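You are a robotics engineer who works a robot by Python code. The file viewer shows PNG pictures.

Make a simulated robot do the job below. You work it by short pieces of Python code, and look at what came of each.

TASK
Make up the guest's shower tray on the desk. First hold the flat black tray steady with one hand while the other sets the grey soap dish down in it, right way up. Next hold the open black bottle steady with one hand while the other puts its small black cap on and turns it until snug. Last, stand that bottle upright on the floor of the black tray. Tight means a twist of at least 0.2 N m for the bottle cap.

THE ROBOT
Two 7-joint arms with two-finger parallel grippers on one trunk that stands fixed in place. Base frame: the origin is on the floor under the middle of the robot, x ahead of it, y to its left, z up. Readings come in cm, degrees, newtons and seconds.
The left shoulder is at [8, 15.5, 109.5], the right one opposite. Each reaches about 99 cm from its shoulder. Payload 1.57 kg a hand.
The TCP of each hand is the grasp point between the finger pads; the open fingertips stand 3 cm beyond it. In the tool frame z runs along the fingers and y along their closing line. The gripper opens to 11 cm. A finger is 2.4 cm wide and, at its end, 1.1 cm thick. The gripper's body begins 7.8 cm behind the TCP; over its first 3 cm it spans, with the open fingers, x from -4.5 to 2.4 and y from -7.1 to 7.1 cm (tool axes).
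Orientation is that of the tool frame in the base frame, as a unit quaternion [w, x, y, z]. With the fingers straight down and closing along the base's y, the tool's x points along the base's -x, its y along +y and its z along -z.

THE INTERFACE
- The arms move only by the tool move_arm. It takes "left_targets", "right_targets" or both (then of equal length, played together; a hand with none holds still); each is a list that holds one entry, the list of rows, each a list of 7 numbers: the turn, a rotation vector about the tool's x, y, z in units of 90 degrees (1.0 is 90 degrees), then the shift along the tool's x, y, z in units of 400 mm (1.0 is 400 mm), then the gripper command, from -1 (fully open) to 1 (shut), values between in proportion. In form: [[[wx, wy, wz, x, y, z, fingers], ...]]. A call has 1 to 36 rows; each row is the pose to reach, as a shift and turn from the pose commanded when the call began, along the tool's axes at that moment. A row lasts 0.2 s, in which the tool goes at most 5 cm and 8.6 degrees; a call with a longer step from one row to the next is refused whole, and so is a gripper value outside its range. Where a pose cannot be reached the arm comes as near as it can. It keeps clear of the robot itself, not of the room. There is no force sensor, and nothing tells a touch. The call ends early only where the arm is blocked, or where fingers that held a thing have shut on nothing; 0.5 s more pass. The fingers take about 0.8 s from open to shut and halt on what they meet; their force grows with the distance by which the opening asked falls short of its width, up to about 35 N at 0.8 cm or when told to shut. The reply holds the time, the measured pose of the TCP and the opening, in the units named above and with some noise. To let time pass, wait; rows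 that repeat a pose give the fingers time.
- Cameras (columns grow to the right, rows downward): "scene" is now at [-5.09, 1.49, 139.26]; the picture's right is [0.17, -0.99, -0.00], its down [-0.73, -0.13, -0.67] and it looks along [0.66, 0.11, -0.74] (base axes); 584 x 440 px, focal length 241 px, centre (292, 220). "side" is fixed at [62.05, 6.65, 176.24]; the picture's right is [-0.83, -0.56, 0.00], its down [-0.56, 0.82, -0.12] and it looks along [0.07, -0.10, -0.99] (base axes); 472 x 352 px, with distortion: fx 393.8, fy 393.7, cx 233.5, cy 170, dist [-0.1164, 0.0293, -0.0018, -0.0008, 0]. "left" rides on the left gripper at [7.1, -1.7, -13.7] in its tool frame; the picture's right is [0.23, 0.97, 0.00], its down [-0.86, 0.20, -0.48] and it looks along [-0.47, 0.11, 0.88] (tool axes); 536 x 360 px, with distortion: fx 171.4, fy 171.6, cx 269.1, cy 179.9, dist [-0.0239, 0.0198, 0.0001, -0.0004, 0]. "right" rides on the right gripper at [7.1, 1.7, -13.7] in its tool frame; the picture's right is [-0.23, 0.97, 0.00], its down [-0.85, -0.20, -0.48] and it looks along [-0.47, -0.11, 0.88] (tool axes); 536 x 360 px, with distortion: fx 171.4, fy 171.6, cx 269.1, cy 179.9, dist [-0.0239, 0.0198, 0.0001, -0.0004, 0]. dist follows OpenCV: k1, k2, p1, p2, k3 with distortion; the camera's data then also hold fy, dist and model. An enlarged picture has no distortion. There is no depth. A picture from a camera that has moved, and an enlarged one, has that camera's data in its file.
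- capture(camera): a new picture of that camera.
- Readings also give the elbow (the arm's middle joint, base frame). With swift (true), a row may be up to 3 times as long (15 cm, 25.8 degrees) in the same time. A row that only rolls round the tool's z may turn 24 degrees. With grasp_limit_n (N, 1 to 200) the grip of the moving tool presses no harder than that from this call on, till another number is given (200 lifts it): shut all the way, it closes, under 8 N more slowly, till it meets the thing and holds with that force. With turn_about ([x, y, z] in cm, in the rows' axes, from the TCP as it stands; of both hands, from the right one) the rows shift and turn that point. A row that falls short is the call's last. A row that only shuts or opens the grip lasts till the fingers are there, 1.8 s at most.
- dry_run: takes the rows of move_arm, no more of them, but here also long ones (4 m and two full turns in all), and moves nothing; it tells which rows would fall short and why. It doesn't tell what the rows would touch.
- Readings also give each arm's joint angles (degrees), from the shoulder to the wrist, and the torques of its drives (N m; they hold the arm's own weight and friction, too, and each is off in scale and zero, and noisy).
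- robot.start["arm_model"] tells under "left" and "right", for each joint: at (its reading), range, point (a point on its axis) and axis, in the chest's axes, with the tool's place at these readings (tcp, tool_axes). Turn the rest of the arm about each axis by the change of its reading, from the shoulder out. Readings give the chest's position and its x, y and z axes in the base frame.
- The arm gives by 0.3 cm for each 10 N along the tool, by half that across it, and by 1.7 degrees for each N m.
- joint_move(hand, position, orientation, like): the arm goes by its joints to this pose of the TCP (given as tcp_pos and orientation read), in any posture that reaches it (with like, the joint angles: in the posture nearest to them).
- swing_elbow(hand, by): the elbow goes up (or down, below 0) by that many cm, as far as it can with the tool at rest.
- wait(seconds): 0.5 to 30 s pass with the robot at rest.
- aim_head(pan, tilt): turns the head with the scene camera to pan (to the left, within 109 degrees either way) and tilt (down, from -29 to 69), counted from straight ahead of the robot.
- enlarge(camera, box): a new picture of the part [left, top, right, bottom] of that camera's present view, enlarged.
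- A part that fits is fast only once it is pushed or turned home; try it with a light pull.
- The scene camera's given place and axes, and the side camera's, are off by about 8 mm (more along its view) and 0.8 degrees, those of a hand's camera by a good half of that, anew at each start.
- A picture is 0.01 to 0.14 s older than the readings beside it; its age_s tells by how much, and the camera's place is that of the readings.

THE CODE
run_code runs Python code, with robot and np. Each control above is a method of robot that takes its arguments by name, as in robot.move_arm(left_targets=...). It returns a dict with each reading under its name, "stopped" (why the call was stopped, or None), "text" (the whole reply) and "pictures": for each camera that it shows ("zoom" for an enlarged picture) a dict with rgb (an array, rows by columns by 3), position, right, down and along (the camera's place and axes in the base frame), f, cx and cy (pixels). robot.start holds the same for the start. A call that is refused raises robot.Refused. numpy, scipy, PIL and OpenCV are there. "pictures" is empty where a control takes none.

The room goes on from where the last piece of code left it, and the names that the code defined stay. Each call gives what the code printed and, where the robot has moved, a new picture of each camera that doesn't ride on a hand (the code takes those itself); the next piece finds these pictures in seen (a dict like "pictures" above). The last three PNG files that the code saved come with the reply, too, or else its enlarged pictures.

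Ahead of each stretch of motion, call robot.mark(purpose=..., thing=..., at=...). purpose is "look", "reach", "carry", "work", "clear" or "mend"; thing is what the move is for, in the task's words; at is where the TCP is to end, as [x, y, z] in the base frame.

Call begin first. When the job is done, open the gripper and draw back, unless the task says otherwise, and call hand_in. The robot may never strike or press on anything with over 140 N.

Request:
begin()

```text
The code runs in /workdir/runs/start0.
clock: 0.0
left_tcp_pos: [58.82, 30.38, 106.11]
left_orientation: [0.0, 0.001, 1.0, 0.0]
left_gripper_width: 10.98
left_joint angles: [12.4, 22.6, -0.3, 92.9, -9.9, 62.7, -8.2]
left_joint torques: [-2.12, -18.05, 1.32, -6.43, -0.08, -0.06, 0.17]
left_elbow: [26.15, 24.58, 143.06]
right_tcp_pos: [52.09, -22.97, 112.57]
right_orientation: [-0.001, 0.0, 1.0, 0.0]
right_gripper_width: 11.01
right_joint angles: [3.2, 9.3, -1.0, 102.9, -9.7, 67.2, -0.4]
right_joint torques: [-1.71, -12.49, 1.71, -5.61, -0.02, 0.05, -0.04]
right_elbow: [17.86, -21.97, 147.08]
chest position: [8.31, 0.06, 109.53]
chest axes: [[1.0, -0.0002, -0.003], [0.0002, 1.0, -0.0002], [0.003, 0.0002, 1.0]]
head pan, tilt: [9.8, 47.7]
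at 0 s; pictures: scene, side
```

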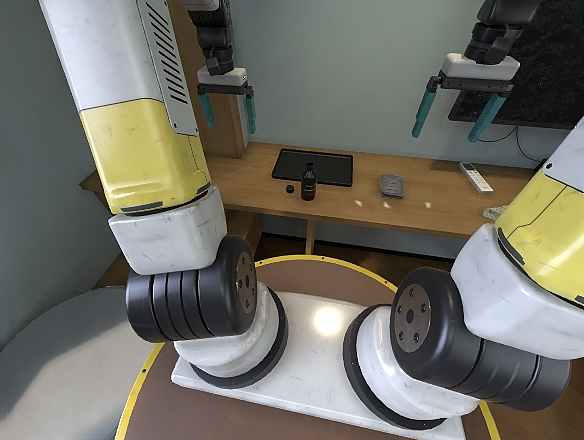

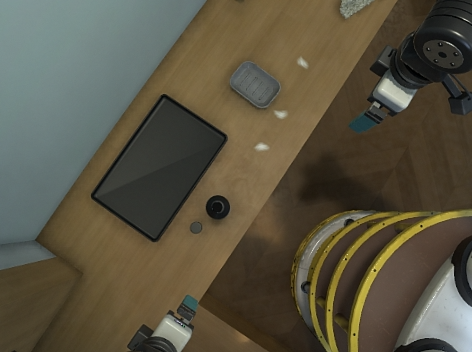

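```python
print(robot.start.keys())
for k,v in robot.start['pictures'].items():
    print(k,{a:b for a,b in v.items() if a!='rgb'})
print(robot.start['arm_model'])
a=robot.enlarge(camera='scene',box=[260,130,420,230])
b=robot.enlarge(camera='side',box=[170,170,250,250])
c=robot.enlarge(camera='side',box=[215,45,295,125])
print(a['text'])
print({k:v for k,v in a['pictures']['zoom'].items() if k!='rgb'}, a['pictures']['zoom']['rgb'].shape)
```

```text
dict_keys(['stopped', 'text', 'clock', 'left_tcp_pos', 'left_orientation', 'left_gripper_width', 'left_joint angles', 'left_joint torques', 'left_elbow', 'right_tcp_pos', 'right_orientation', 'right_gripper_width', 'right_joint angles', 'right_joint torques', 'right_elbow', 'chest position', 'chest axes', 'head pan, tilt', 'pictures', 'arm_model'])
scene {'position': array([ -5.09,   1.49, 139.26]), 'right': array([ 1.705e-01, -9.854e-01, -4.000e-04]), 'down': array([-0.7308, -0.1262, -0.6708]), 'along': array([ 0.661 ,  0.1146, -0.7416]), 'f': 241.1, 'cx': 292.0, 'cy': 220.0, 'age_s': 0.118}
right {'position': array([ 45.06, -21.42, 126.35]), 'right': array([ 2.272e-01,  9.739e-01, -9.000e-04]), 'down': array([ 0.8556, -0.1992,  0.4779]), 'along': array([ 0.4652, -0.1093, -0.8784]), 'f': 171.4, 'cx': 269.1, 'cy': 179.9, 'fy': 171.6, 'dist': array([-0.0239,  0.0198,  0.0001, -0.0004,  0.    ]), 'model': 'radial', 'age_s': 0.11}
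left {'position': array([ 51.85,  28.58, 119.94]), 'right': array([-0.227 ,  0.9739, -0.    ]), 'down': array([0.8556, 0.1994, 0.4778]), 'along': array([ 0.4653,  0.1085, -0.8785]), 'f': 171.4, 'cx': 269.1, 'cy': 179.9, 'fy': 171.6, 'dist': array([-0.0239,  0.0198,  0.0001, -0.0004,  0.    ]), 'model': 'radial', 'age_s': 0.115}
side {'position': array([ 62.05,   6.65, 176.24]), 'right': array([-0.8264, -0.5631,  0.    ]), 'down': array([-0.559 ,  0.8204, -0.1203]), 'along': array([ 0.0678, -0.0994, -0.9927]), 'f': 393.8, 'cx': 233.5, 'cy': 170.0, 'fy': 393.7, 'dist': array([-0.1164,  0.0293, -0.0018, -0.0008,  0.    ]), 'model': 'radial', 'age_s': 0.116}
{'left': {'at': [12.36, 22.64, -0.28, 92.9, -9.93, 62.66, -8.21], 'range': [[-129.0, 129.0], [-84.0, 118.0], [-147.0, 147.0], [2.0, 147.0], [-164.0, 164.0], [-115.0, 115.0], [-172.0, 172.0]], 'point': [[-0.29, 13.09, -14.77], [-0.33, 15.48, 0.04], [4.06, 18.17, 10.62], [17.78, 24.97, 33.73], [29.21, 27.28, 32.05], [50.06, 30.28, 21.3], [50.1, 30.28, 14.3]], 'axis': [[-0.003, 0.1591, 0.9872], [-0.2136, 0.9644, -0.1561], [-0.3732, -0.2282, -0.8992], [-0.2179, 0.9637, -0.1541], [-0.8817, -0.1267, 0.4544], [-0.1425, 0.9898, -0.0005], [-0.0054, -0.0002, 1.0]], 'slides': [False, False, False, False, False, False, False], 'tcp': [50.19, 30.28, -3.0], 'tool_axes': [[-1.0, 0.0002, -0.0054], [0.0002, 1.0, 0.0002], [0.0054, 0.0002, -1.0]]}, 'right': {'at': [3.23, 9.34, -0.95, 102.93, -9.74, 67.25, -0.43], 'range': [[-129.0, 129.0], [-84.0, 118.0], [-147.0, 147.0], [2.0, 147.0], [-164.0, 164.0], [-115.0, 115.0], [-172.0, 172.0]], 'point': [[-0.29, -13.13, -14.77], [-0.33, -15.52, 0.03], [1.54, -17.48, 11.48], [9.7, -22.22, 37.55], [21.43, -22.96, 36.81], [43.28, -23.12, 27.77], [43.32, -23.12, 20.77]], 'axis': [[0.003, 0.1595, -0.9872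], [0.0558, 0.9856, 0.1594], [0.159, -0.1664, 0.9731], [0.0721, 0.985, 0.1566], [0.9241, -0.0069, -0.3822], [0.0076, 1.0, 0.0002], [0.005, 0.0002, -1.0]], 'slides': [False, False, False, False, False, False, False], 'tcp': [43.41, -23.12, 3.47], 'tool_axes': [[-1.0, 0.0001, -0.005], [0.0001, 1.0, 0.0002], [0.005, 0.0002, -1.0]]}}
3.65 times; it has an f, cx and cy of its own
{'position': array([ -5.09,   1.49, 139.26]), 'right': array([ 1.705e-01, -9.854e-01, -4.000e-04]), 'down': array([-0.7308, -0.1262, -0.6708]), 'along': array([ 0.661 ,  0.1146, -0.7416]), 'f': 880.2, 'cx': 116.8, 'cy': 366.0, 'age_s': 0.118} (440, 584, 3)
at 0 s; pictures: 002_zoom.png, 003_zoom.png, 004_zoom.png
```

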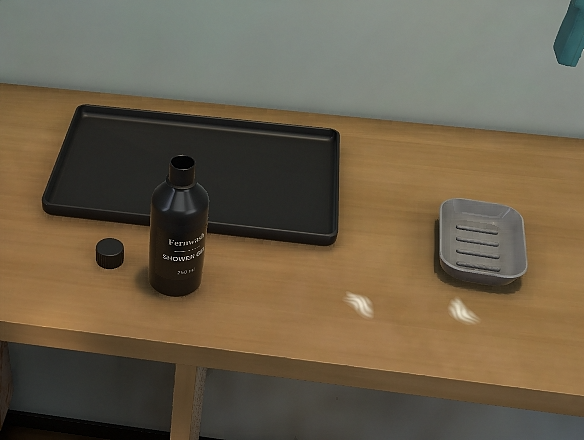

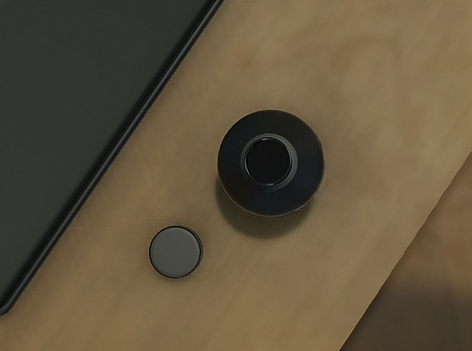

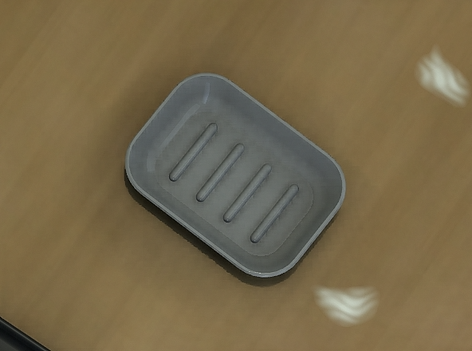

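```python
import cv2
from PIL import Image
from scipy.spatial.transform import Rotation as R
np.set_printoptions(precision=2,suppress=True)
def ray(p,u,v):
    x=(u-p['cx'])/p['f']; y=(v-p['cy'])/p.get('fy',p['f'])
    if p.get('dist') is not None:
        K=np.array([[p['f'],0,p['cx']],[0,p.get('fy',p['f']),p['cy']],[0,0,1]])
        x,y=cv2.undistortPointsIter(np.array([[[u,v]]],float),K,np.array(p['dist'],float),None,None,(3,50,1e-9))[0,0]
    d=np.array(p['right'])*x+np.array(p['down'])*y+np.array(p['along'])
    return np.array(p['position'],float),d/np.linalg.norm(d)
def onz(p,u,v,z):
    o,d=ray(p,u,v); return o+d*(z-o[2])/d[2]
def tri(*obs):
    A=np.zeros((3,3));b=np.zeros(3);rs=[]
    for p,u,v in obs:
        o,d=ray(p,u,v);M=np.eye(3)-np.outer(d,d);A+=M;b+=M@o;rs.append((M,o))
    X=np.linalg.solve(A,b)
    return X,[round(float(np.linalg.norm(M@(X-o))),2) for M,o in rs]
def proj(p,X):
    d=np.atleast_2d(np.array(X,float))-p['position']
    x=d@p['right']/(d@p['along']);y=d@p['down']/(d@p['along'])
    if p.get('dist') is not None:
        k1,k2,p1,p2,k3=p['dist'];r2=x*x+y*y;s=1+k1*r2+k2*r2*r2+k3*r2**3
        x,y=x*s+2*p1*x*y+p2*(r2+2*x*x),y*s+p1*(r2+2*y*y)+2*p2*x*y
    return np.stack([x*p['f']+p['cx'],y*p.get('fy',p['f'])+p['cy']],-1)
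def zoom(cam,box): return robot.enlarge(camera=cam,box=box)['pictures']['zoom']
def cap_(cam): return robot.capture(camera=cam)['pictures'][cam]
def save(p,name,s=2,g=1.0):
    im=p['rgb'] if isinstance(p,dict) else p
    im=(255*(im/255.)**g).astype(np.uint8)
    Image.fromarray(cv2.resize(im,None,fx=s,fy=s,interpolation=cv2.INTER_CUBIC)).save(name)
zs0=a['pictures']['zoom'];zb0=b['pictures']['zoom'];zd0=c['pictures']['zoom']
L0=cap_('left');R0=cap_('right');S0=cap_('side');C0=cap_('scene')
save(L0,'l.png');save(R0,'r.png');save(S0,'s.png')
```

```text
at 0 s; pictures: l.png, r.png, s.png
```

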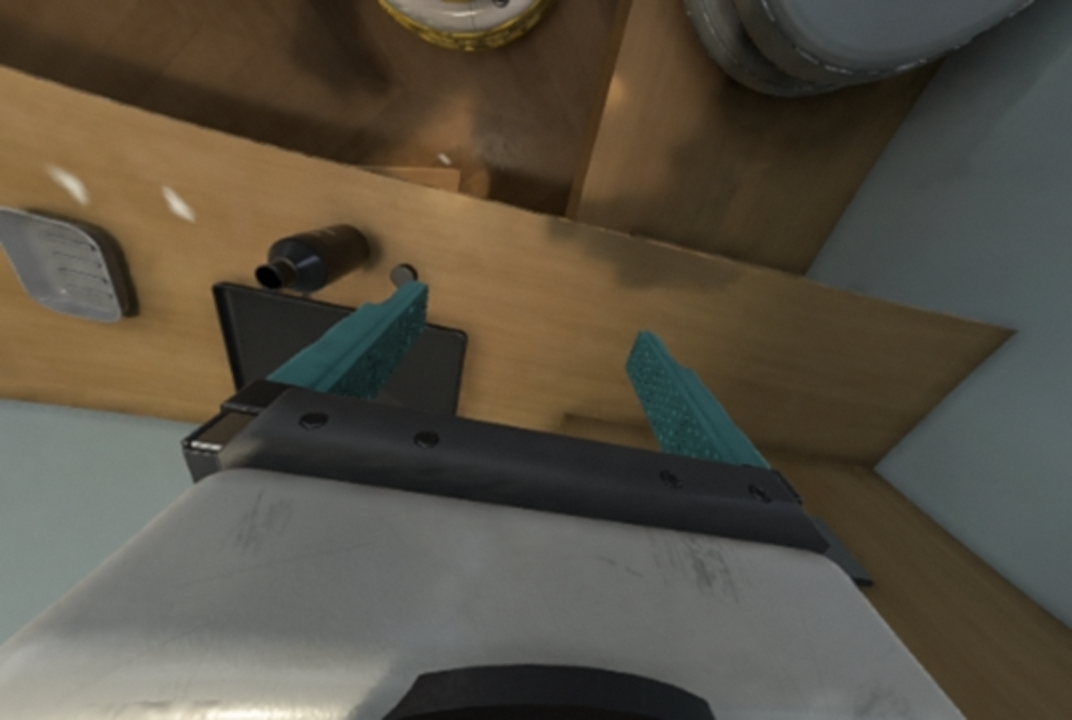

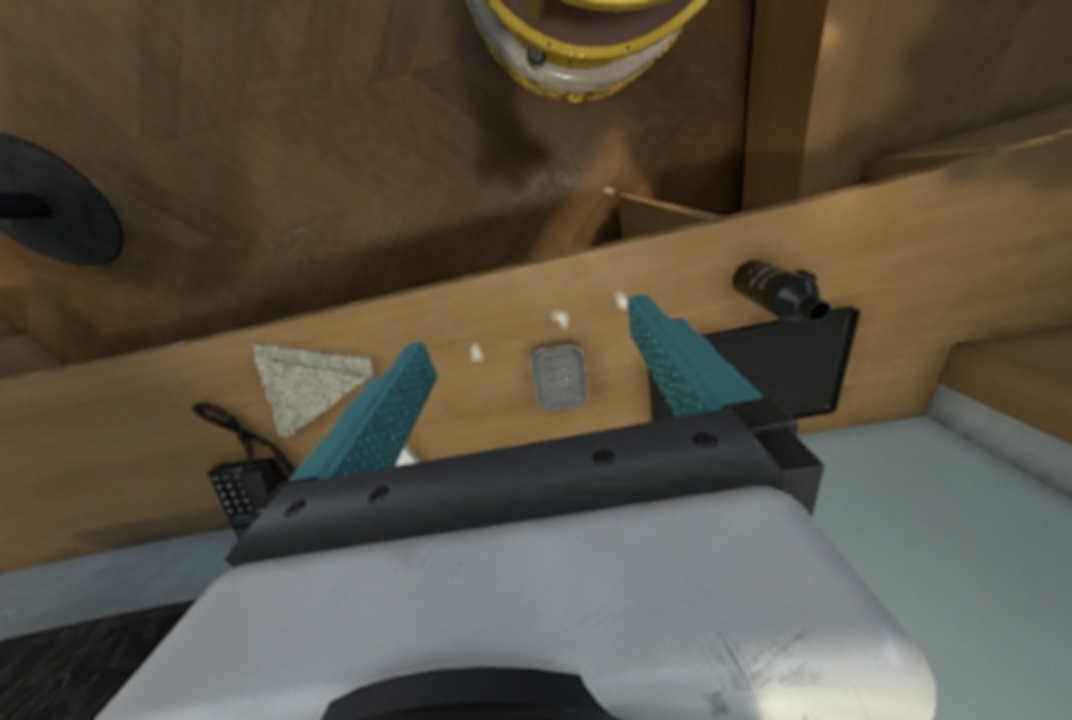

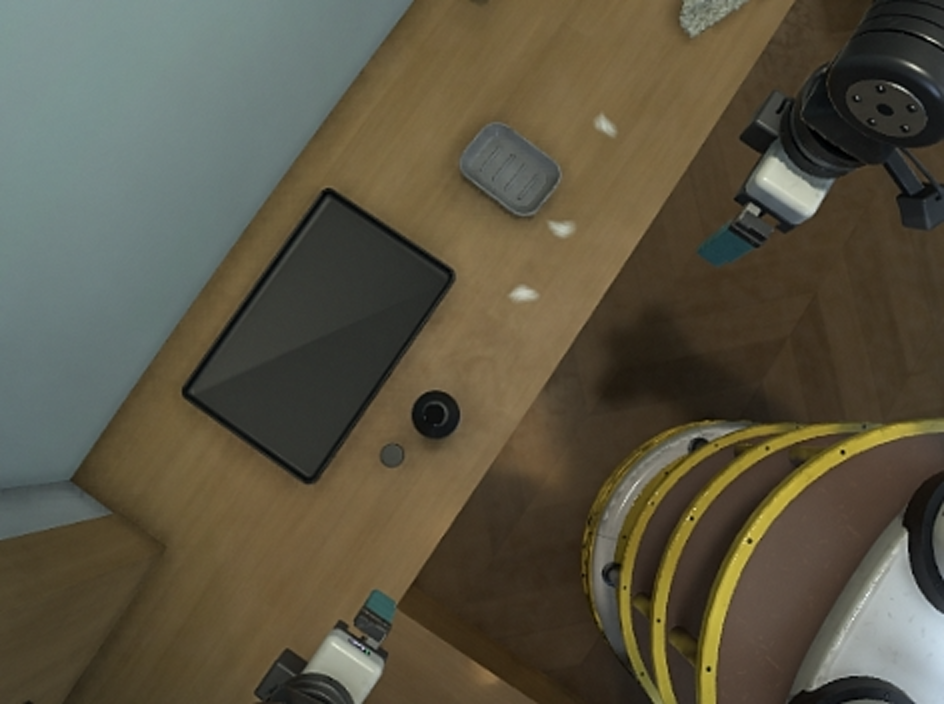

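```python
print('mouth',tri((zs0,182.5,162),(zb0,268.5,161.5),(L0,134,138),(R0,409.5,155)))
print('cap',tri((zs0,109.5,246),(zb0,175,252),(L0,201,137)))
print('spot1',tri((zs0,359,305),(S0,261.5,147),(L0,89,102)))
print('spot2',tri((zs0,463,311),(S0,280.5,114),(L0,34,92),(R0,280,159.5)))
print('tray nr',tri((zs0,334,239),(S0,227,137),(L0,107,143)))
print('tray nl',tri((zs0,42,204),(S0,155.5,241),(L0,233,166),(R0,429,155)))
print('tray fl',tri((zs0,78,105),(S0,91,197),(R0,417,205)))
print('tray fr',tri((zs0,339,129),(S0,164,94)))
zs1=zoom('scene',[278,155,338,205]); zl1=zoom('left',[120,95,240,175]); zr1=zoom('right',[350,115,440,175])
save(zs1,'a.png',1.5,0.6);save(zl1,'b.png',1.5,0.6);save(zr1,'c.png',1.5,0.6)
```

```text
mouth (array([65.74,  6.92, 89.6 ]), [0.6, 0.57, 0.61, 0.28])
cap (array([67.6 , 14.39, 76.71]), [0.57, 0.87, 0.95])
spot1 (array([ 65.63, -12.62,  74.55]), [0.35, 0.72, 0.76])
spot2 (array([ 66.22, -22.93,  74.81]), [0.04, 0.88, 0.63, 0.37])
tray nr (array([74.61, -9.65, 75.83]), [0.29, 0.55, 0.6])
tray nl (array([74.4 , 23.25, 75.76]), [0.97, 0.81, 1.07, 0.25])
tray fl (array([95.2 , 23.49, 75.95]), [0.88, 0.36, 0.77])
tray fr (array([95.21, -9.65, 76.78]), [0.01, 0.01])
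at 0 s; pictures: a.png, b.png, c.png
```

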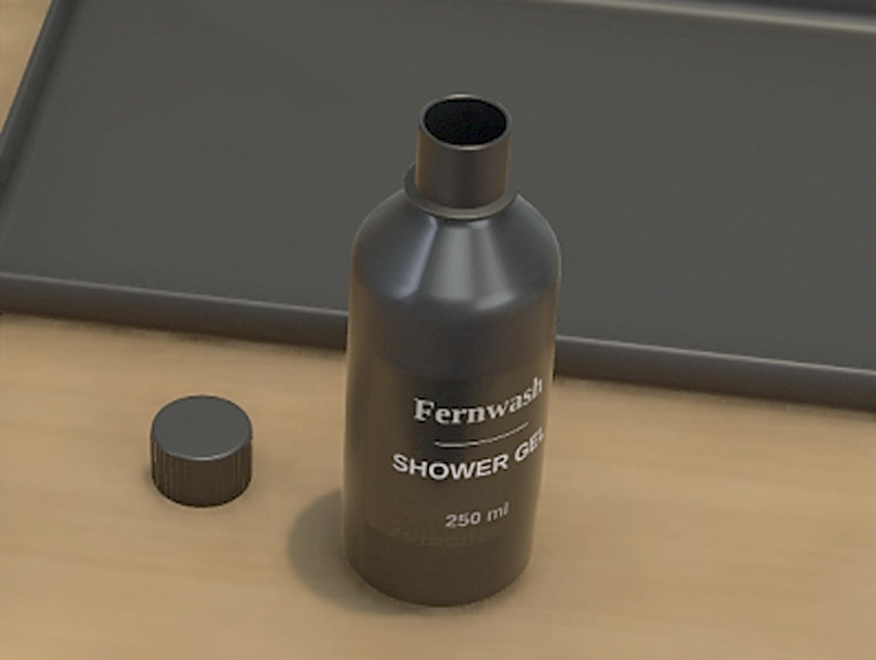

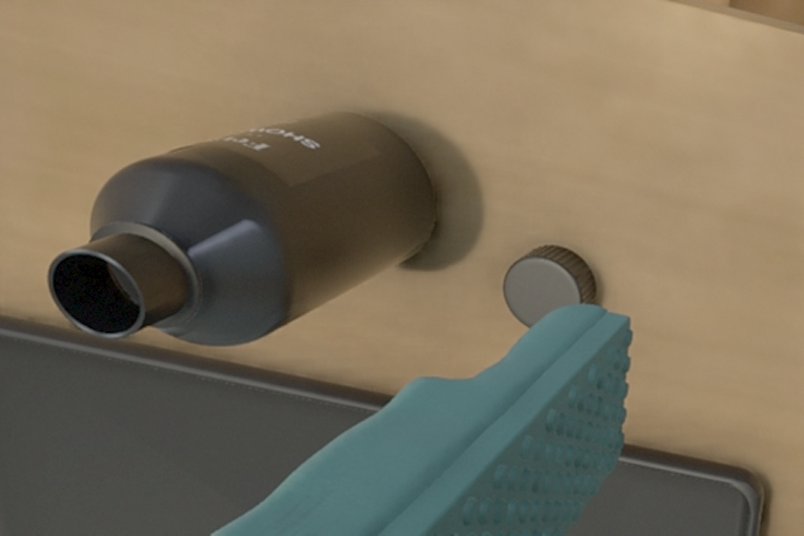

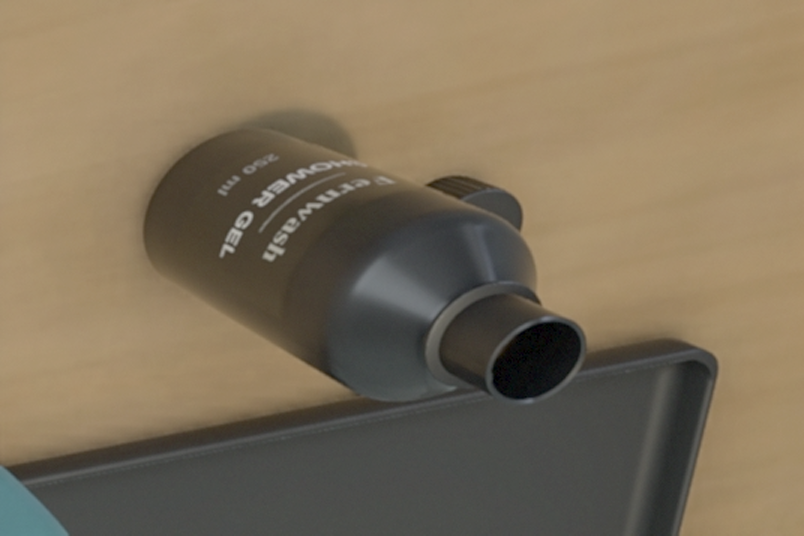

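```python
zs2=zoom('scene',[350,165,440,225]); zl2=zoom('left',[0,75,130,175]); zr2=zoom('right',[225,135,330,215])
save(zs2,'a.png',2,0.8);save(zl2,'b.png',2,0.8);save(zr2,'c.png',2,0.8)
```

```text
at 0 s; pictures: a.png, b.png, c.png
```

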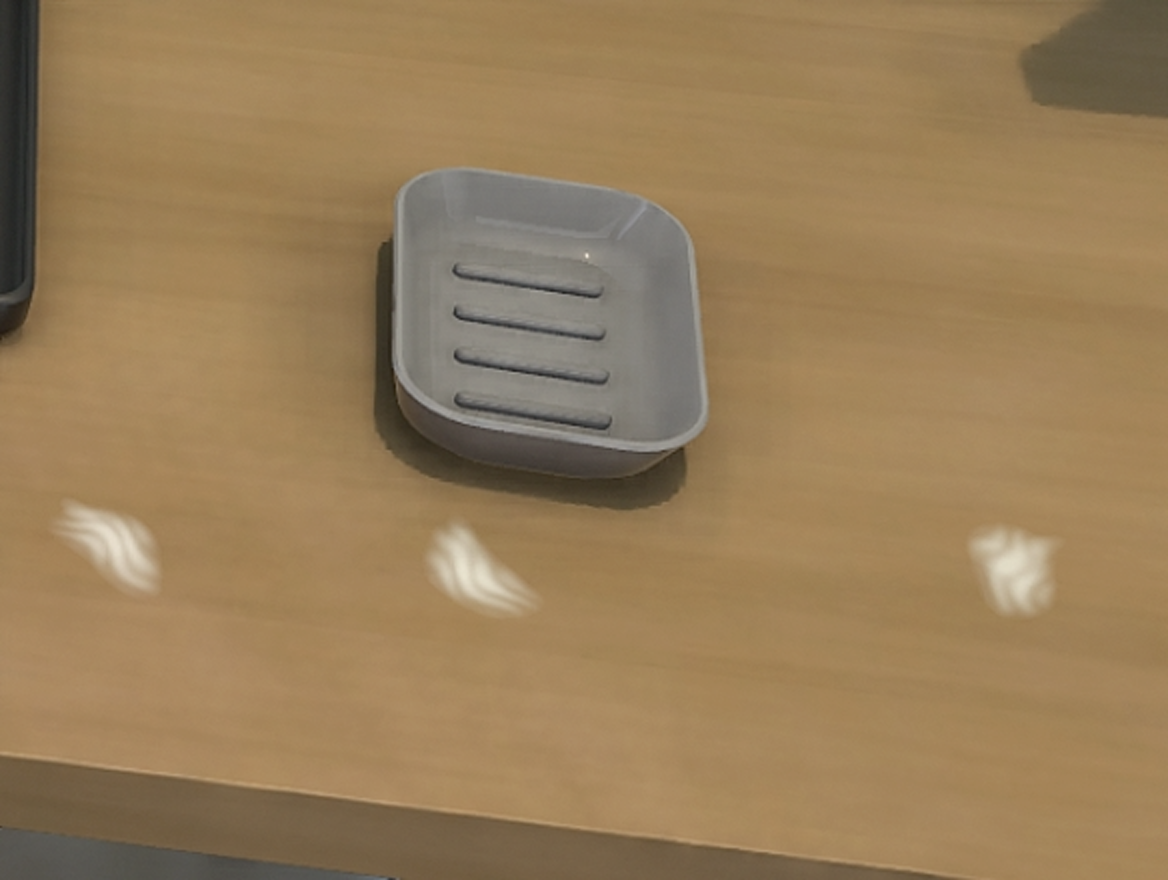

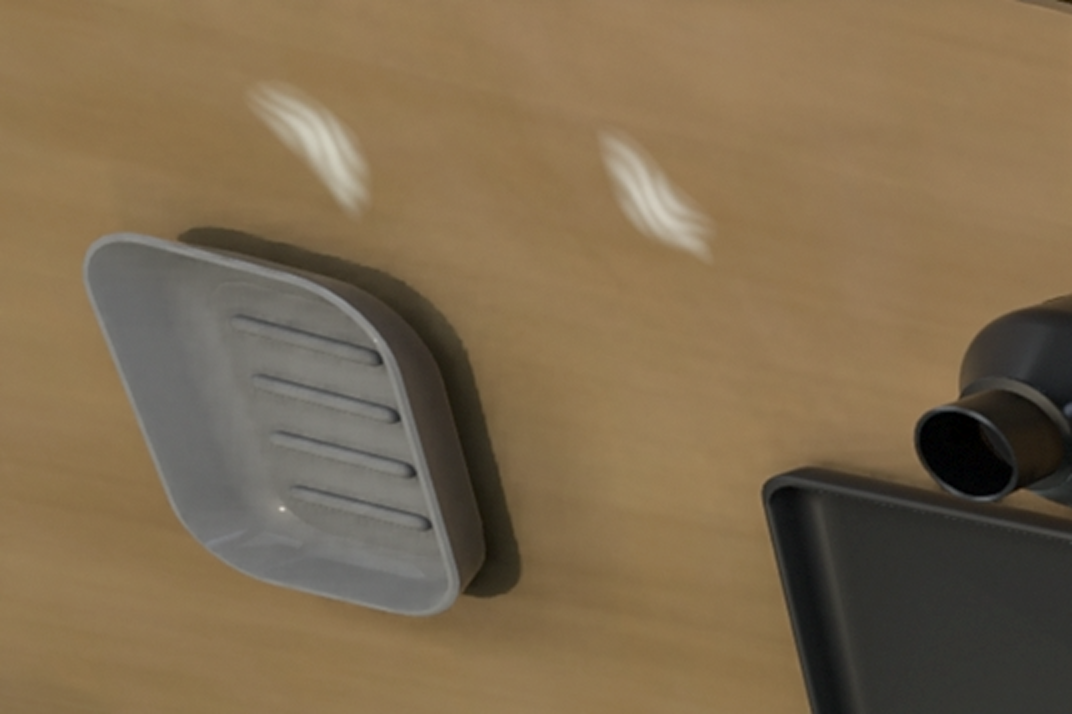

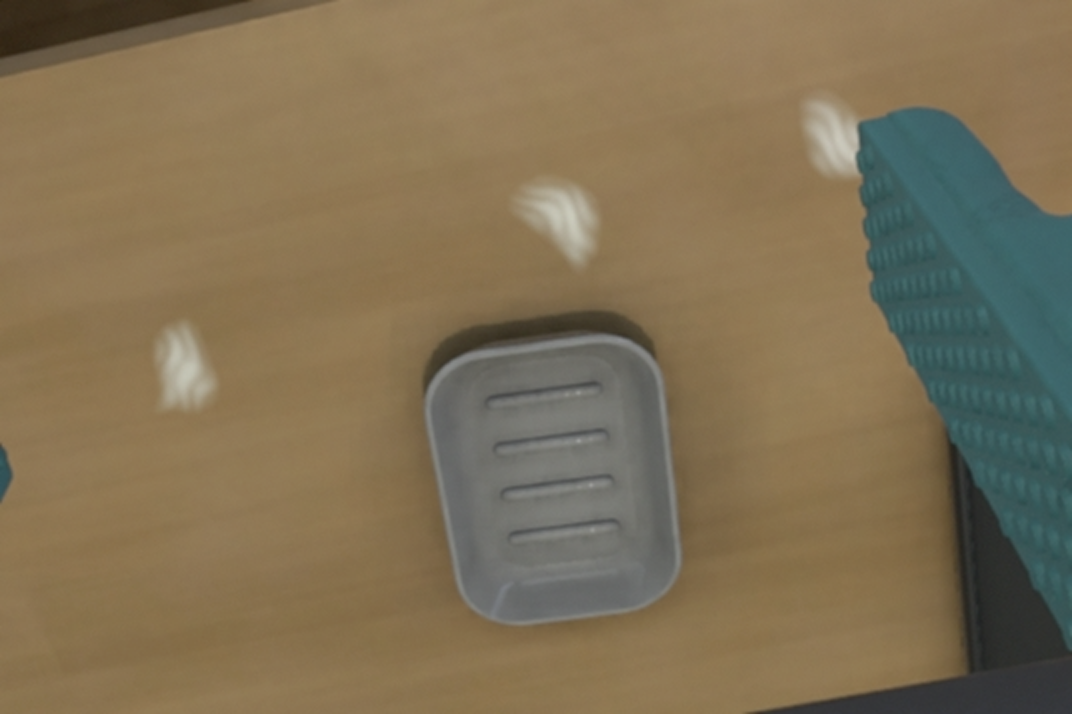

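```python
zt1=zoom('side',[210,50,340,160]); zt2=zoom('side',[70,85,260,250]); zs3=zoom('scene',[265,140,362,200])
save(zt1,'a.png',2,0.8);save(zt2,'b.png',2,0.6);save(zs3,'c.png',2,0.6)
```

```text
at 0 s; pictures: a.png, b.png, c.png
```

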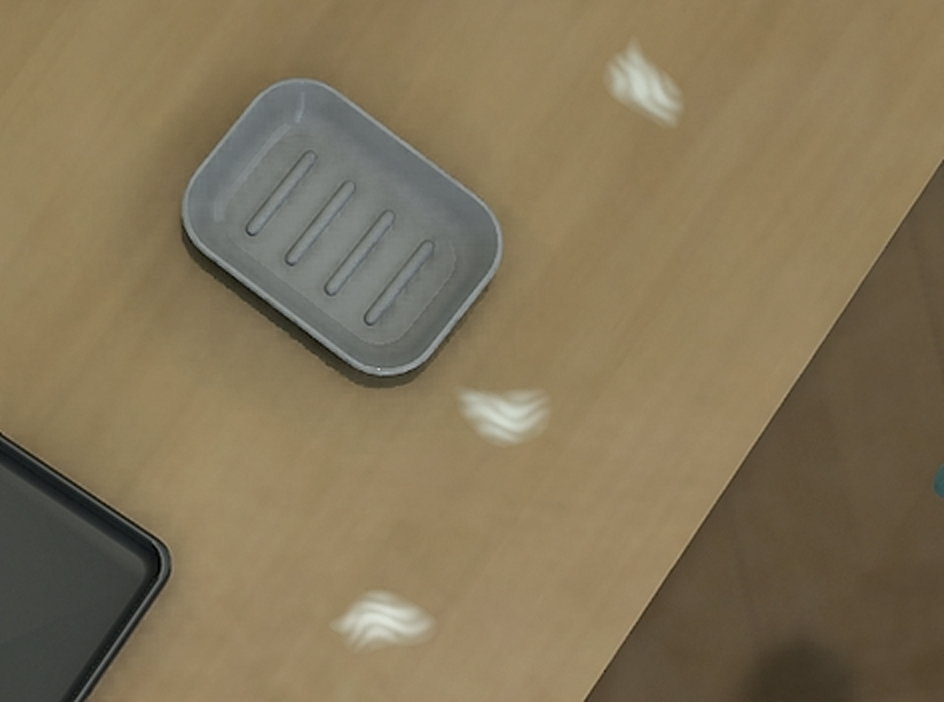

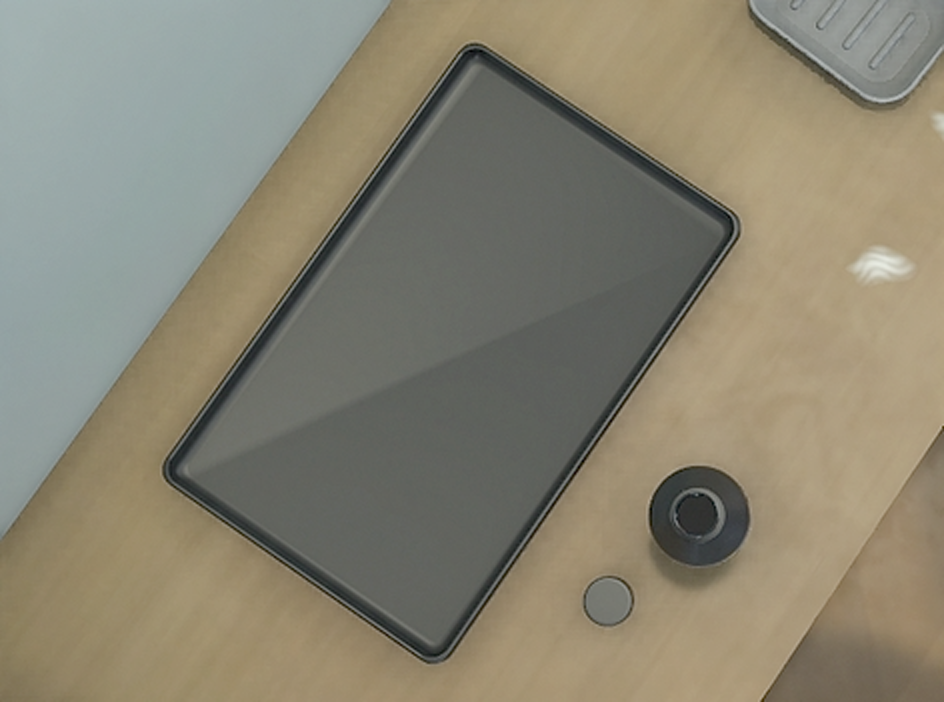

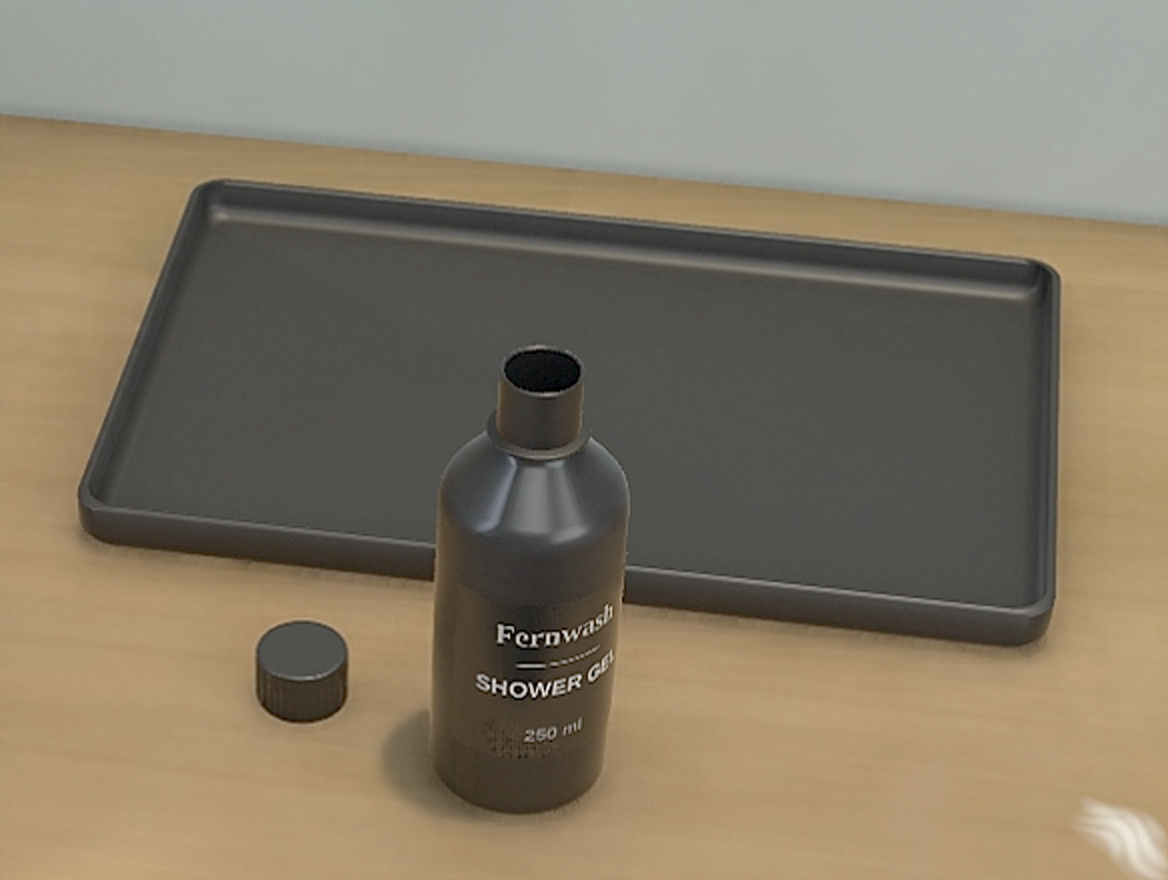

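```python
from scipy.optimize import least_squares
OBS=[]
def ob(name,cam,p,u,v,s=1.0,sig=1.0): OBS.append((name,cam,p,u/s,v/s,sig))
for n,pts in {'sp1':[(111,546),(653,197),None,(384,621)],'sp2':[(476,574),(316,145),(561,215),(506,413)],'sp3':[(1014,568),None,(183,370),(644,87)],
 'rn+':[(461,399),(373,357),(595,388),(371,318)],'rn-':[(604,420),(239,322),(493,402),(427,246)],
 'rf+':[(460,269),(423,522),(614,526),(254,229)],'rf-':[(597,289),(298,492),(515,538),(310,158)]}.items():
    for (cam,p),q in zip([('scene',zs2),('left',zl2),('right',zr2),('side',zt1)],pts):
        if q: ob(n,cam,p,*q,2,1.5 if n[:2]=='sp' else 1)
ob('mouth','scene',zs1,464,121,1.5);ob('mouth','left',zl1,96,292,1.5);ob('mouth','right',zr1,537,360,1.5);ob('mouth','side',zb0,268.5,161.5)
ob('cap','scene',zs1,201,427,1.5);ob('cap','left',zl1,542,293,1.5);ob('cap','side',zb0,175,252)
ob('nr','scene',zs3,1043,607,2,2);ob('nr','side',zt2,737,225,2);ob('nr','left',zl2,772,482,2,2)
ob('nl','scene',zs3,85,499,2,2);ob('nl','side',zt2,437,659,2);ob('nl','left',zl1,750,482,1.5,2);ob('nl','right',zr1,710,355,1.5,2)
ob('fl','scene',zs3,205,184,2,2);ob('fl','side',zt2,166,472,2);ob('fr','scene',zs3,1051,264,2,2);ob('fr','side',zt2,472,45,2)
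CAMS=['scene','side','left','right'];CAL={c:np.zeros(6) for c in CAMS};PT={}
def fix(p,cam,e=None):
    e=CAL[cam] if e is None else e
    M=np.stack([p['right'],p['down'],p['along']],1);q=dict(p)
    q['position']=p['position']+M@e[:3];M2=M@R.from_rotvec(np.radians(e[3:])).as_matrix()
    q['right'],q['down'],q['along']=M2.T;return q
def BA(verbose=True):
    names=sorted({o[0] for o in OBS})
    X0=[tri(*[(o[2],o[3],o[4]) for o in OBS if o[0]==n])[0] for n in names]
    def f(x):
        E={c:x[6*i:6*i+6] for i,c in enumerate(CAMS)};P=dict(zip(names,x[24:].reshape(-1,3)));r=[]
        for n,c,p,u,v,s in OBS:
            sg=np.hypot(s,p['f']*0.001) if c in('left','right') else s
            r+=list((proj(fix(p,c,E[c]),P[n])[0]-[u,v])/sg)
        for c in CAMS:
            k=1 if c in('scene','side') else .55
            r+=list(E[c]/(k*np.array([.5,.5,.8,.5,.5,.5])))
        r+=[(P['sp1'][2]-P[k][2])/.03 for k in('sp2','sp3')]+[(P['nr'][2]-P[k][2])/.05 for k in('nl','fl','fr')]
        return np.array(r)
    s=least_squares(f,np.r_[np.zeros(24),np.ravel(X0)])
    sd=np.sqrt(np.diag(np.linalg.inv(s.jac.T@s.jac)))
    for i,c in enumerate(CAMS): CAL[c]=s.x[6*i:6*i+6];print(c,CAL[c],sd[6*i:6*i+6])
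    for n,X,d in zip(names,s.x[24:].reshape(-1,3),sd[24:].reshape(-1,3)): PT[n]=X;print(n,X,d)
    rr=s.fun[:2*len(OBS)].reshape(-1,2);print('rms',rr.std())
    for o,e in zip(OBS,rr):
        if np.abs(e).max()>2: print('out',o[0],o[1],e)
BA()
```

```text
scene [ 0.38  0.    1.46 -0.34 -0.02 -0.25] [0.3  0.34 0.4  0.22 0.2  0.17]
side [-0.13  0.2  -0.29 -0.41  0.44  0.21] [0.36 0.36 0.42 0.23 0.24 0.19]
left [ 0.09  0.1   0.22 -0.29  0.25  0.37] [0.23 0.21 0.32 0.22 0.2  0.17]
right [-0.15 -0.12 -0.55  0.   -0.   -0.29] [0.24 0.22 0.3  0.21 0.22 0.17]
cap [67.47 14.55 76.04] [0.33 0.24 0.54]
fl [94.36 23.27 75.88] [0.53 0.32 0.57]
fr [94.41 -9.33 75.89] [0.53 0.31 0.57]
mouth [65.43  7.17 89.23] [0.29 0.21 0.42]
nl [73.98 23.26 75.88] [0.38 0.28 0.57]
nr [74.02 -9.21 75.88] [0.39 0.29 0.57]
rf+ [ 79.05 -23.15  74.94] [0.42 0.34 0.58]
rf- [ 78.77 -27.23  74.95] [0.43 0.36 0.58]
rn+ [ 72.74 -22.72  74.92] [0.38 0.33 0.57]
rn- [ 72.46 -26.77  74.96] [0.39 0.35 0.57]
sp1 [ 65.1  -12.33  74.28] [0.34 0.28 0.56]
sp2 [ 65.79 -22.72  74.28] [0.35 0.32 0.56]
sp3 [ 68.75 -38.15  74.28] [0.38 0.43 0.56]
rms 0.38686927239001845
at 0 s; pictures: none, as the robot has not moved
```

```python
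F=lambda p,c:fix(p,c)
# dish rim: find height at which outlines agree
rim_t=[(300,79),(400,139),(502,240),(460,319),(383,375),(275,309),(183,212),(222,137)]
rim_s=[(460,168),(550,180),(660,206),(700,320),(700,428),(540,436),(415,398),(392,290)]
rim_l=[(125,233),(230,257),(350,305),(425,460),(440,610),(330,596),(205,545),(130,400)]
rim_r=[(540,340),(650,355),(672,460),(668,592),(570,620),(478,610),(442,500),(438,372)]
def sdrr(q,a,b,r):
    d=np.abs(q)-[a-r,b-r];return np.linalg.norm(np.maximum(d,0))+min(d.max(),0)-r
def f(x):
    r=[]
    for p,c,pts in[(zt1,'side',rim_t),(zs2,'scene',rim_s),(zl2,'left',rim_l),(zr2,'right',rim_r)]:
        for u,v in pts:
            X=onz(F(p,c),u/2,v/2,x[2])-x[:3];q=R.from_euler('z',-x[3],degrees=True).apply(X)[:2];r.append(sdrr(q,*x[4:]))
    return r
s=least_squares(f,[75.7,-25,77,-4,5.8,4.2,2]);print(s.x,np.std(s.fun))
q=F(zb0,'side')
print('cap d',np.linalg.norm(onz(q,149,252,76)-onz(q,202,252,76)),'neck',np.linalg.norm(onz(q,244,161,89.2)-onz(q,293,161,89.2)),'body',np.linalg.norm(onz(q,217.5,163,84.5)-onz(q,324.5,163,84.5)))
q=F(S0,'side')
for n,(u,v) in dict(wall1=(414,0),wall2=(72,478),panel=(165,548),panel2=(112,515),panel3=(50,704),edge=(795,0),edge2=(400,598)).items(): print(n,onz(q,u/2,v/2,74.3))

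def Q(q): return R.from_quat([q[1],q[2],q[3],q[0]])
DOWN=R.from_matrix(np.diag([-1.,1,-1]))
def ori(yaw=0,tilt=0,roll=0): return R.from_euler('z',yaw,degrees=True)*R.from_euler('y',-tilt,degrees=True)*DOWN*R.from_euler('z',roll,degrees=True)
CMD={h:[np.array(robot.start[h+'_tcp_pos'],float),Q(robot.start[h+'_orientation']),-1.0] for h in('left','right')}
def gw(w): return float(np.clip(1-2*w/11.0,-1,1))
def torows(h,poses):
    p0,r0,_=CMD[h]
    return [[*map(float,(r0.inv()*r).as_rotvec()/(np.pi/2)),*map(float,r0.inv().apply(np.array(p)-p0)/40),float(g)] for p,r,g in poses]
def dry(**k):
    r=robot.dry_run(**{h+'_targets':[torows(h,v)] for h,v in k.items()});print(r['text']);return r
dry(left=[([76,23.4,87],ori(0,15),0),([79,23.4,78.2],ori(0,15),0)],right=[([71,-24.7,88],ori(-4,22),-1),([74.6,-24.9,78],ori(-4,22),-1)])
dry(right=[([74.6,-24.9,78],ori(-4,22),-1),([83,-1.5,78.3],ori(0,22),-1),([65,7,80.5],ori(40,65),-1),([83,14,81],ori(40,65),-1)])
```

```text
[ 75.75 -24.93  76.57  -3.81   6.31   4.53   2.61] 0.03851615915579647
cap d 3.076071735176052 neck 2.4871331436433564 body 5.722824400668048
wall1 [100.92 -38.77  74.3 ]
wall2 [100.75  41.2   74.3 ]
panel [85.14 41.31 74.3 ]
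panel2 [93.44 41.95 74.3 ]
panel3 [86.18 67.08 74.3 ]
edge [ 56.31 -70.36  74.3 ]
edge2 [56.45 29.13 74.3 ]
every row is in reach
every row is in reach
at 0 s; pictures: scene, side
```

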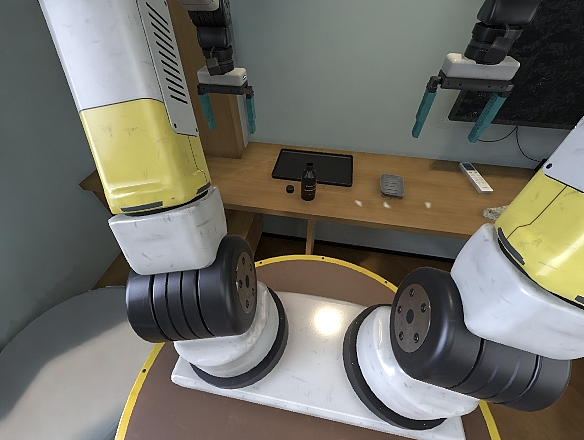

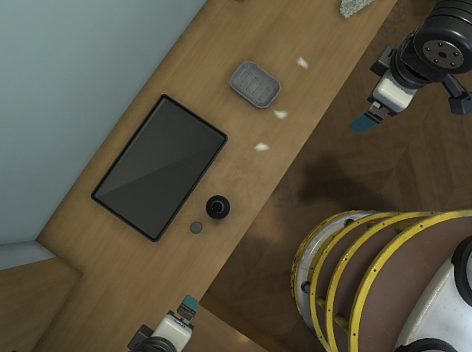

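```python
for t in (0,5,8):
    print('L',t);dry(left=[([77.5,23.4,85],ori(0,t),0),([78.3,23.4,78],ori(0,t),0)])
for t in (10,14,18):
    print('R',t);dry(right=[([75.2,-24.9,78],ori(-4,t),-1),([83.5,-1.2,83],ori(0,t),-1),([83.5,-1.2,78.3],ori(0,t),-1)])
AM=robot.start['arm_model'];CH=np.array(robot.start['chest position']);CA=np.array(robot.start['chest axes']).T
def fk(h,q):
    m=AM[h];Rr=R.identity();t=np.zeros(3);pts=[];axs=[]
    for i in range(7):
        p=Rr.apply(m['point'][i])+t;a=Rr.apply(m['axis'][i]);pts.append(CH+CA@p);axs.append(CA@a)
        d=R.from_rotvec(a/np.linalg.norm(a)*np.radians(q[i]-m['at'][i]));t=d.apply(t-p)+p;Rr=d*Rr
    return CH+CA@(Rr.apply(m['tcp'])+t),R.from_matrix(CA@Rr.as_matrix()@np.array(m['tool_axes']).T),np.array(pts),np.array(axs)
print(fk('left',AM['left']['at'])[0])
z=zoom('side',[340,20,472,145]);save(z,'a.png',2,0.7)
z=zoom('scene',[400,40,540,150]);save(z,'b.png',2,0.7)
```

```text
L 0
every row is in reach
L 5
every row is in reach
L 8
every row is in reach
R 10
every row is in reach
R 14
every row is in reach
R 18
every row is in reach
[ 58.5   30.33 106.37]
at 0 s; pictures: scene, side, a.png, b.png
```

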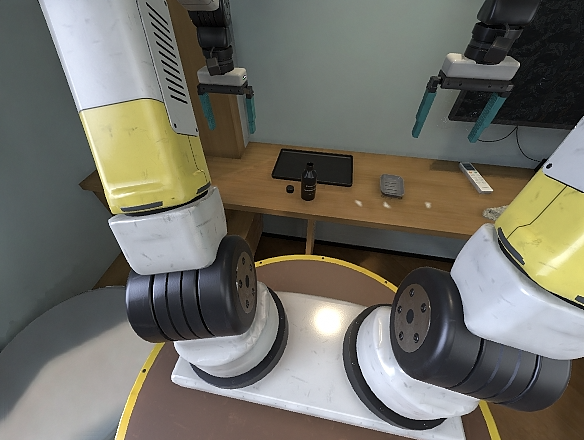

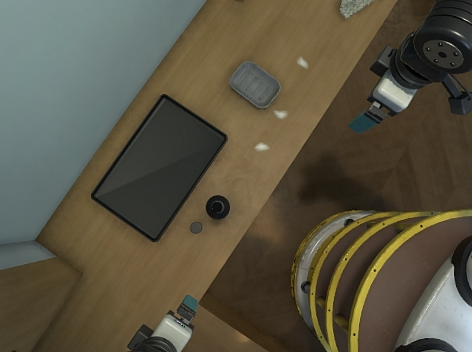

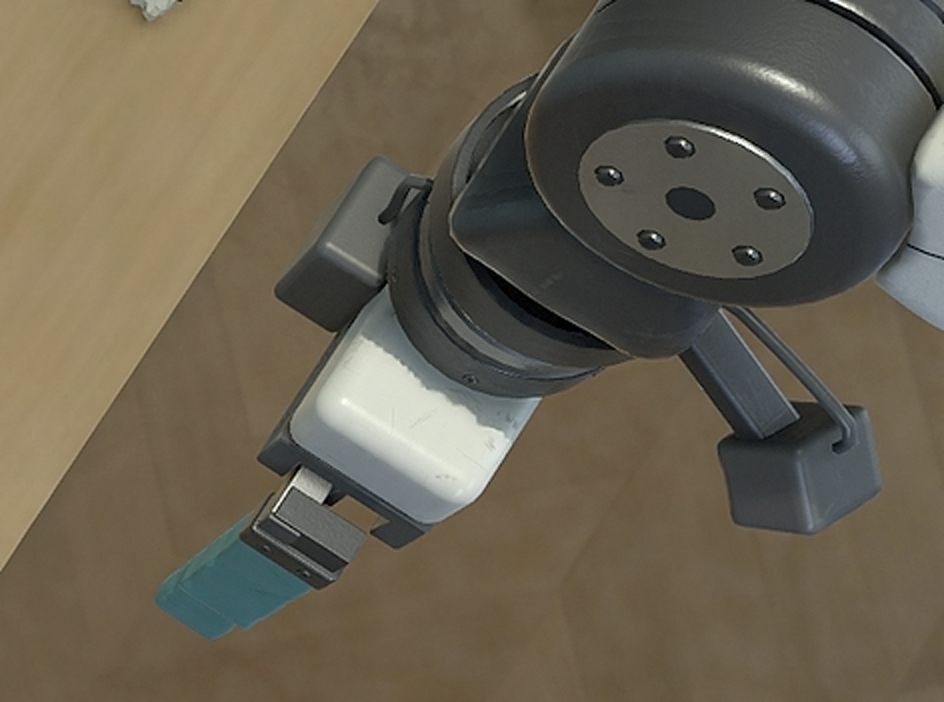

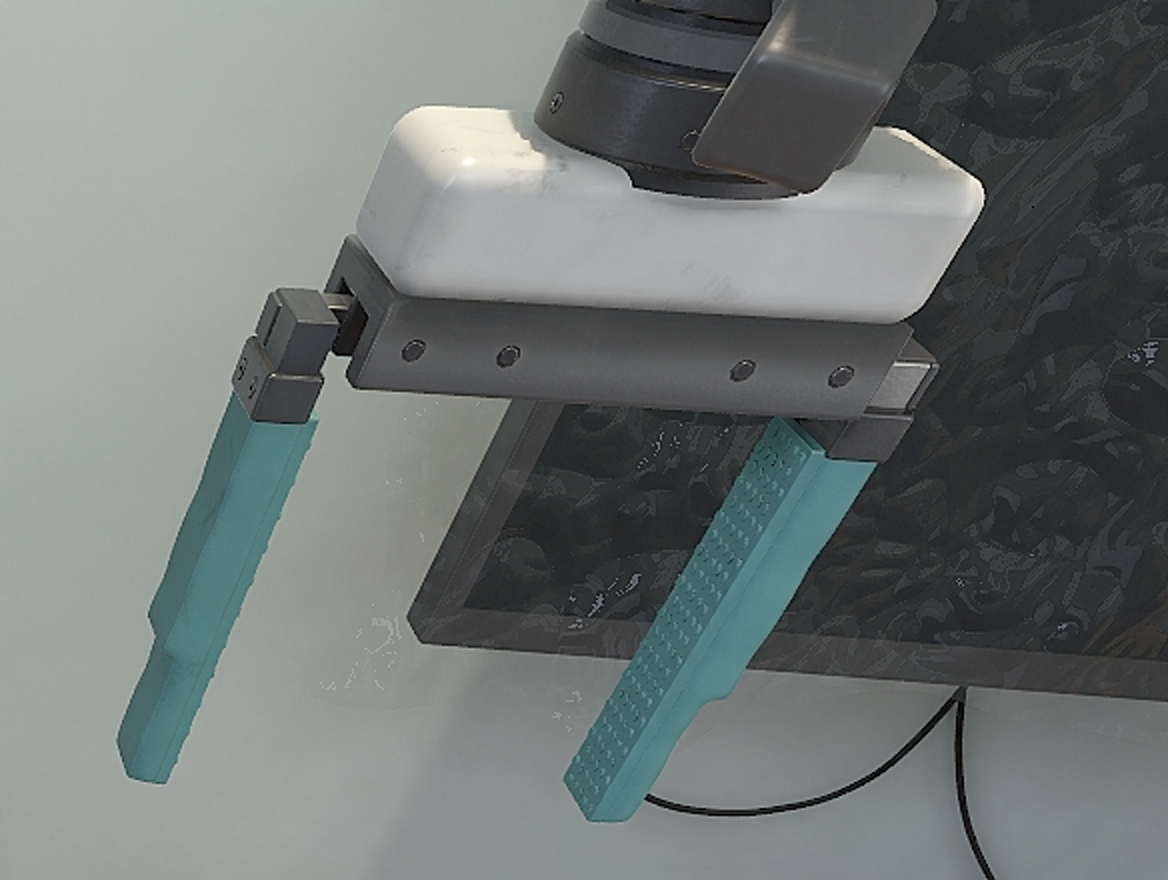

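```python
from scipy.interpolate import PchipInterpolator
from scipy.spatial.transform import Slerp
def path(h,wps,n,ts=None,ease=True,start=None):
    """smooth path from the commanded pose through waypoints (pos,rot,grip)"""
    w=[tuple(start or CMD[h])]+list(wps);P=np.array([x[0] for x in w],float);Rs=R.concatenate([x[1] for x in w]);G=[x[2] for x in w]
    if ts is None:
        d=[max(np.linalg.norm(P[i+1]-P[i])/5,np.degrees((Rs[i].inv()*Rs[i+1]).magnitude())/8.6,.05) for i in range(len(w)-1)];ts=np.cumsum(d)
    t=np.r_[0,ts]/ts[-1];s=np.arange(1,n+1)/n
    if ease: s=s-0.75*np.sin(2*np.pi*s)/(2*np.pi)*(1 if ease is True else ease)
    s=np.clip(s,0,1)
    return list(zip(PchipInterpolator(t,P)(s),Slerp(t,Rs)(s),np.interp(s,t,G)))
LOG=[]
def show(r):
    print('t',r['clock'],'stopped',r['stopped'])
    for h in('left','right'):
        if h+'_tcp_pos' in r:
            print(h,r[h+'_tcp_pos'],'err',np.array(r[h+'_tcp_pos'])-CMD[h][0],'rot err',np.degrees((CMD[h][1].inv()*Q(r[h+'_orientation'])).as_rotvec()),'w',r[h+'_gripper_width'],'\n  q',r[h+'_joint angles'],'\n  tau',r[h+'_joint torques'])
def go(left=None,right=None,quiet=False,**kw):
    k={h:v for h,v in(('left',left),('right',right)) if v}
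    r=robot.move_arm(**{h+'_targets':[torows(h,v)] for h,v in k.items()},**kw)
    for h,v in k.items(): CMD[h]=[np.array(v[-1][0],float),v[-1][1],float(v[-1][2])]
    LOG.append(r)
    if not quiet: show(r)
    if r['stopped']: print(r['text'])
    return r
robot.mark(purpose='reach',thing='flat black tray (left hand) and grey soap dish (right hand)',at=[78.0,23.4,83.5])
r=go(left=path('left',[([75,24.3,91],ori(0,4),gw(4.5)),([78.0,23.4,83.5],ori(0,5),gw(3.6))],16),
     right=path('right',[([69.5,-24.5,93],ori(-3.3,13),-1),([73.6,-24.8,84],ori(-3.8,15),-1)],16))
print(r['text']);print(r['pictures'].keys())
L1=cap_('left');R1=cap_('right');save(L1,'l.png',2,.7);save(R1,'r.png',2,.8)
```

```text
t 4.5 stopped None
left [77.83, 23.29, 83.52] err [-0.17 -0.11  0.02] rot err [-0.22  0.07  0.12] w 3.59 
  q [6.5, 61.5, -0.4, 60.9, -10.6, 51.7, -1.0] 
  tau [-3.75, -26.72, 1.06, -6.59, -0.05, -0.09, 0.16]
right [73.53, -24.92, 84.28] err [-0.07 -0.12  0.28] rot err [-0.01 -0.17  0.25] w 11.01 
  q [6.7, 50.0, -3.4, 85.9, -10.4, 27.8, 2.9] 
  tau [-3.0, -22.28, 1.38, -5.05, -0.02, -0.21, -0.03]
clock: 4.5
left_tcp_pos: [77.83, 23.29, 83.52]
left_orientation: [0.043, 0.001, 0.999, 0.002]
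left_gripper_width: 3.59
left_joint angles: [6.5, 61.5, -0.4, 60.9, -10.6, 51.7, -1.0]
left_joint torques: [-3.75, -26.72, 1.06, -6.59, -0.05, -0.09, 0.16]
left_elbow: [44.31, 22.19, 124.01]
right_tcp_pos: [73.53, -24.92, 84.28]
right_orientation: [0.132, 0.035, 0.991, -0.004]
right_gripper_width: 11.01
right_joint angles: [6.7, 50.0, -3.4, 85.9, -10.4, 27.8, 2.9]
right_joint torques: [-3.0, -22.28, 1.38, -5.05, -0.02, -0.21, -0.03]
right_elbow: [40.14, -23.09, 130.91]
left joints allow a turn about the tool's z of: [190.0, -200.0]
right joints allow a turn about the tool's z of: [220.0, -210.0]
chest position: [8.53, 0.03, 109.52]
chest axes: [[1.0, 0.0, -0.0043], [0.0, 1.0, 0.0], [0.0043, 0.0, 1.0]]
head pan, tilt: [9.8, 47.7]
dict_keys([])
at 4 s; pictures: scene, side, l.png, r.png
```

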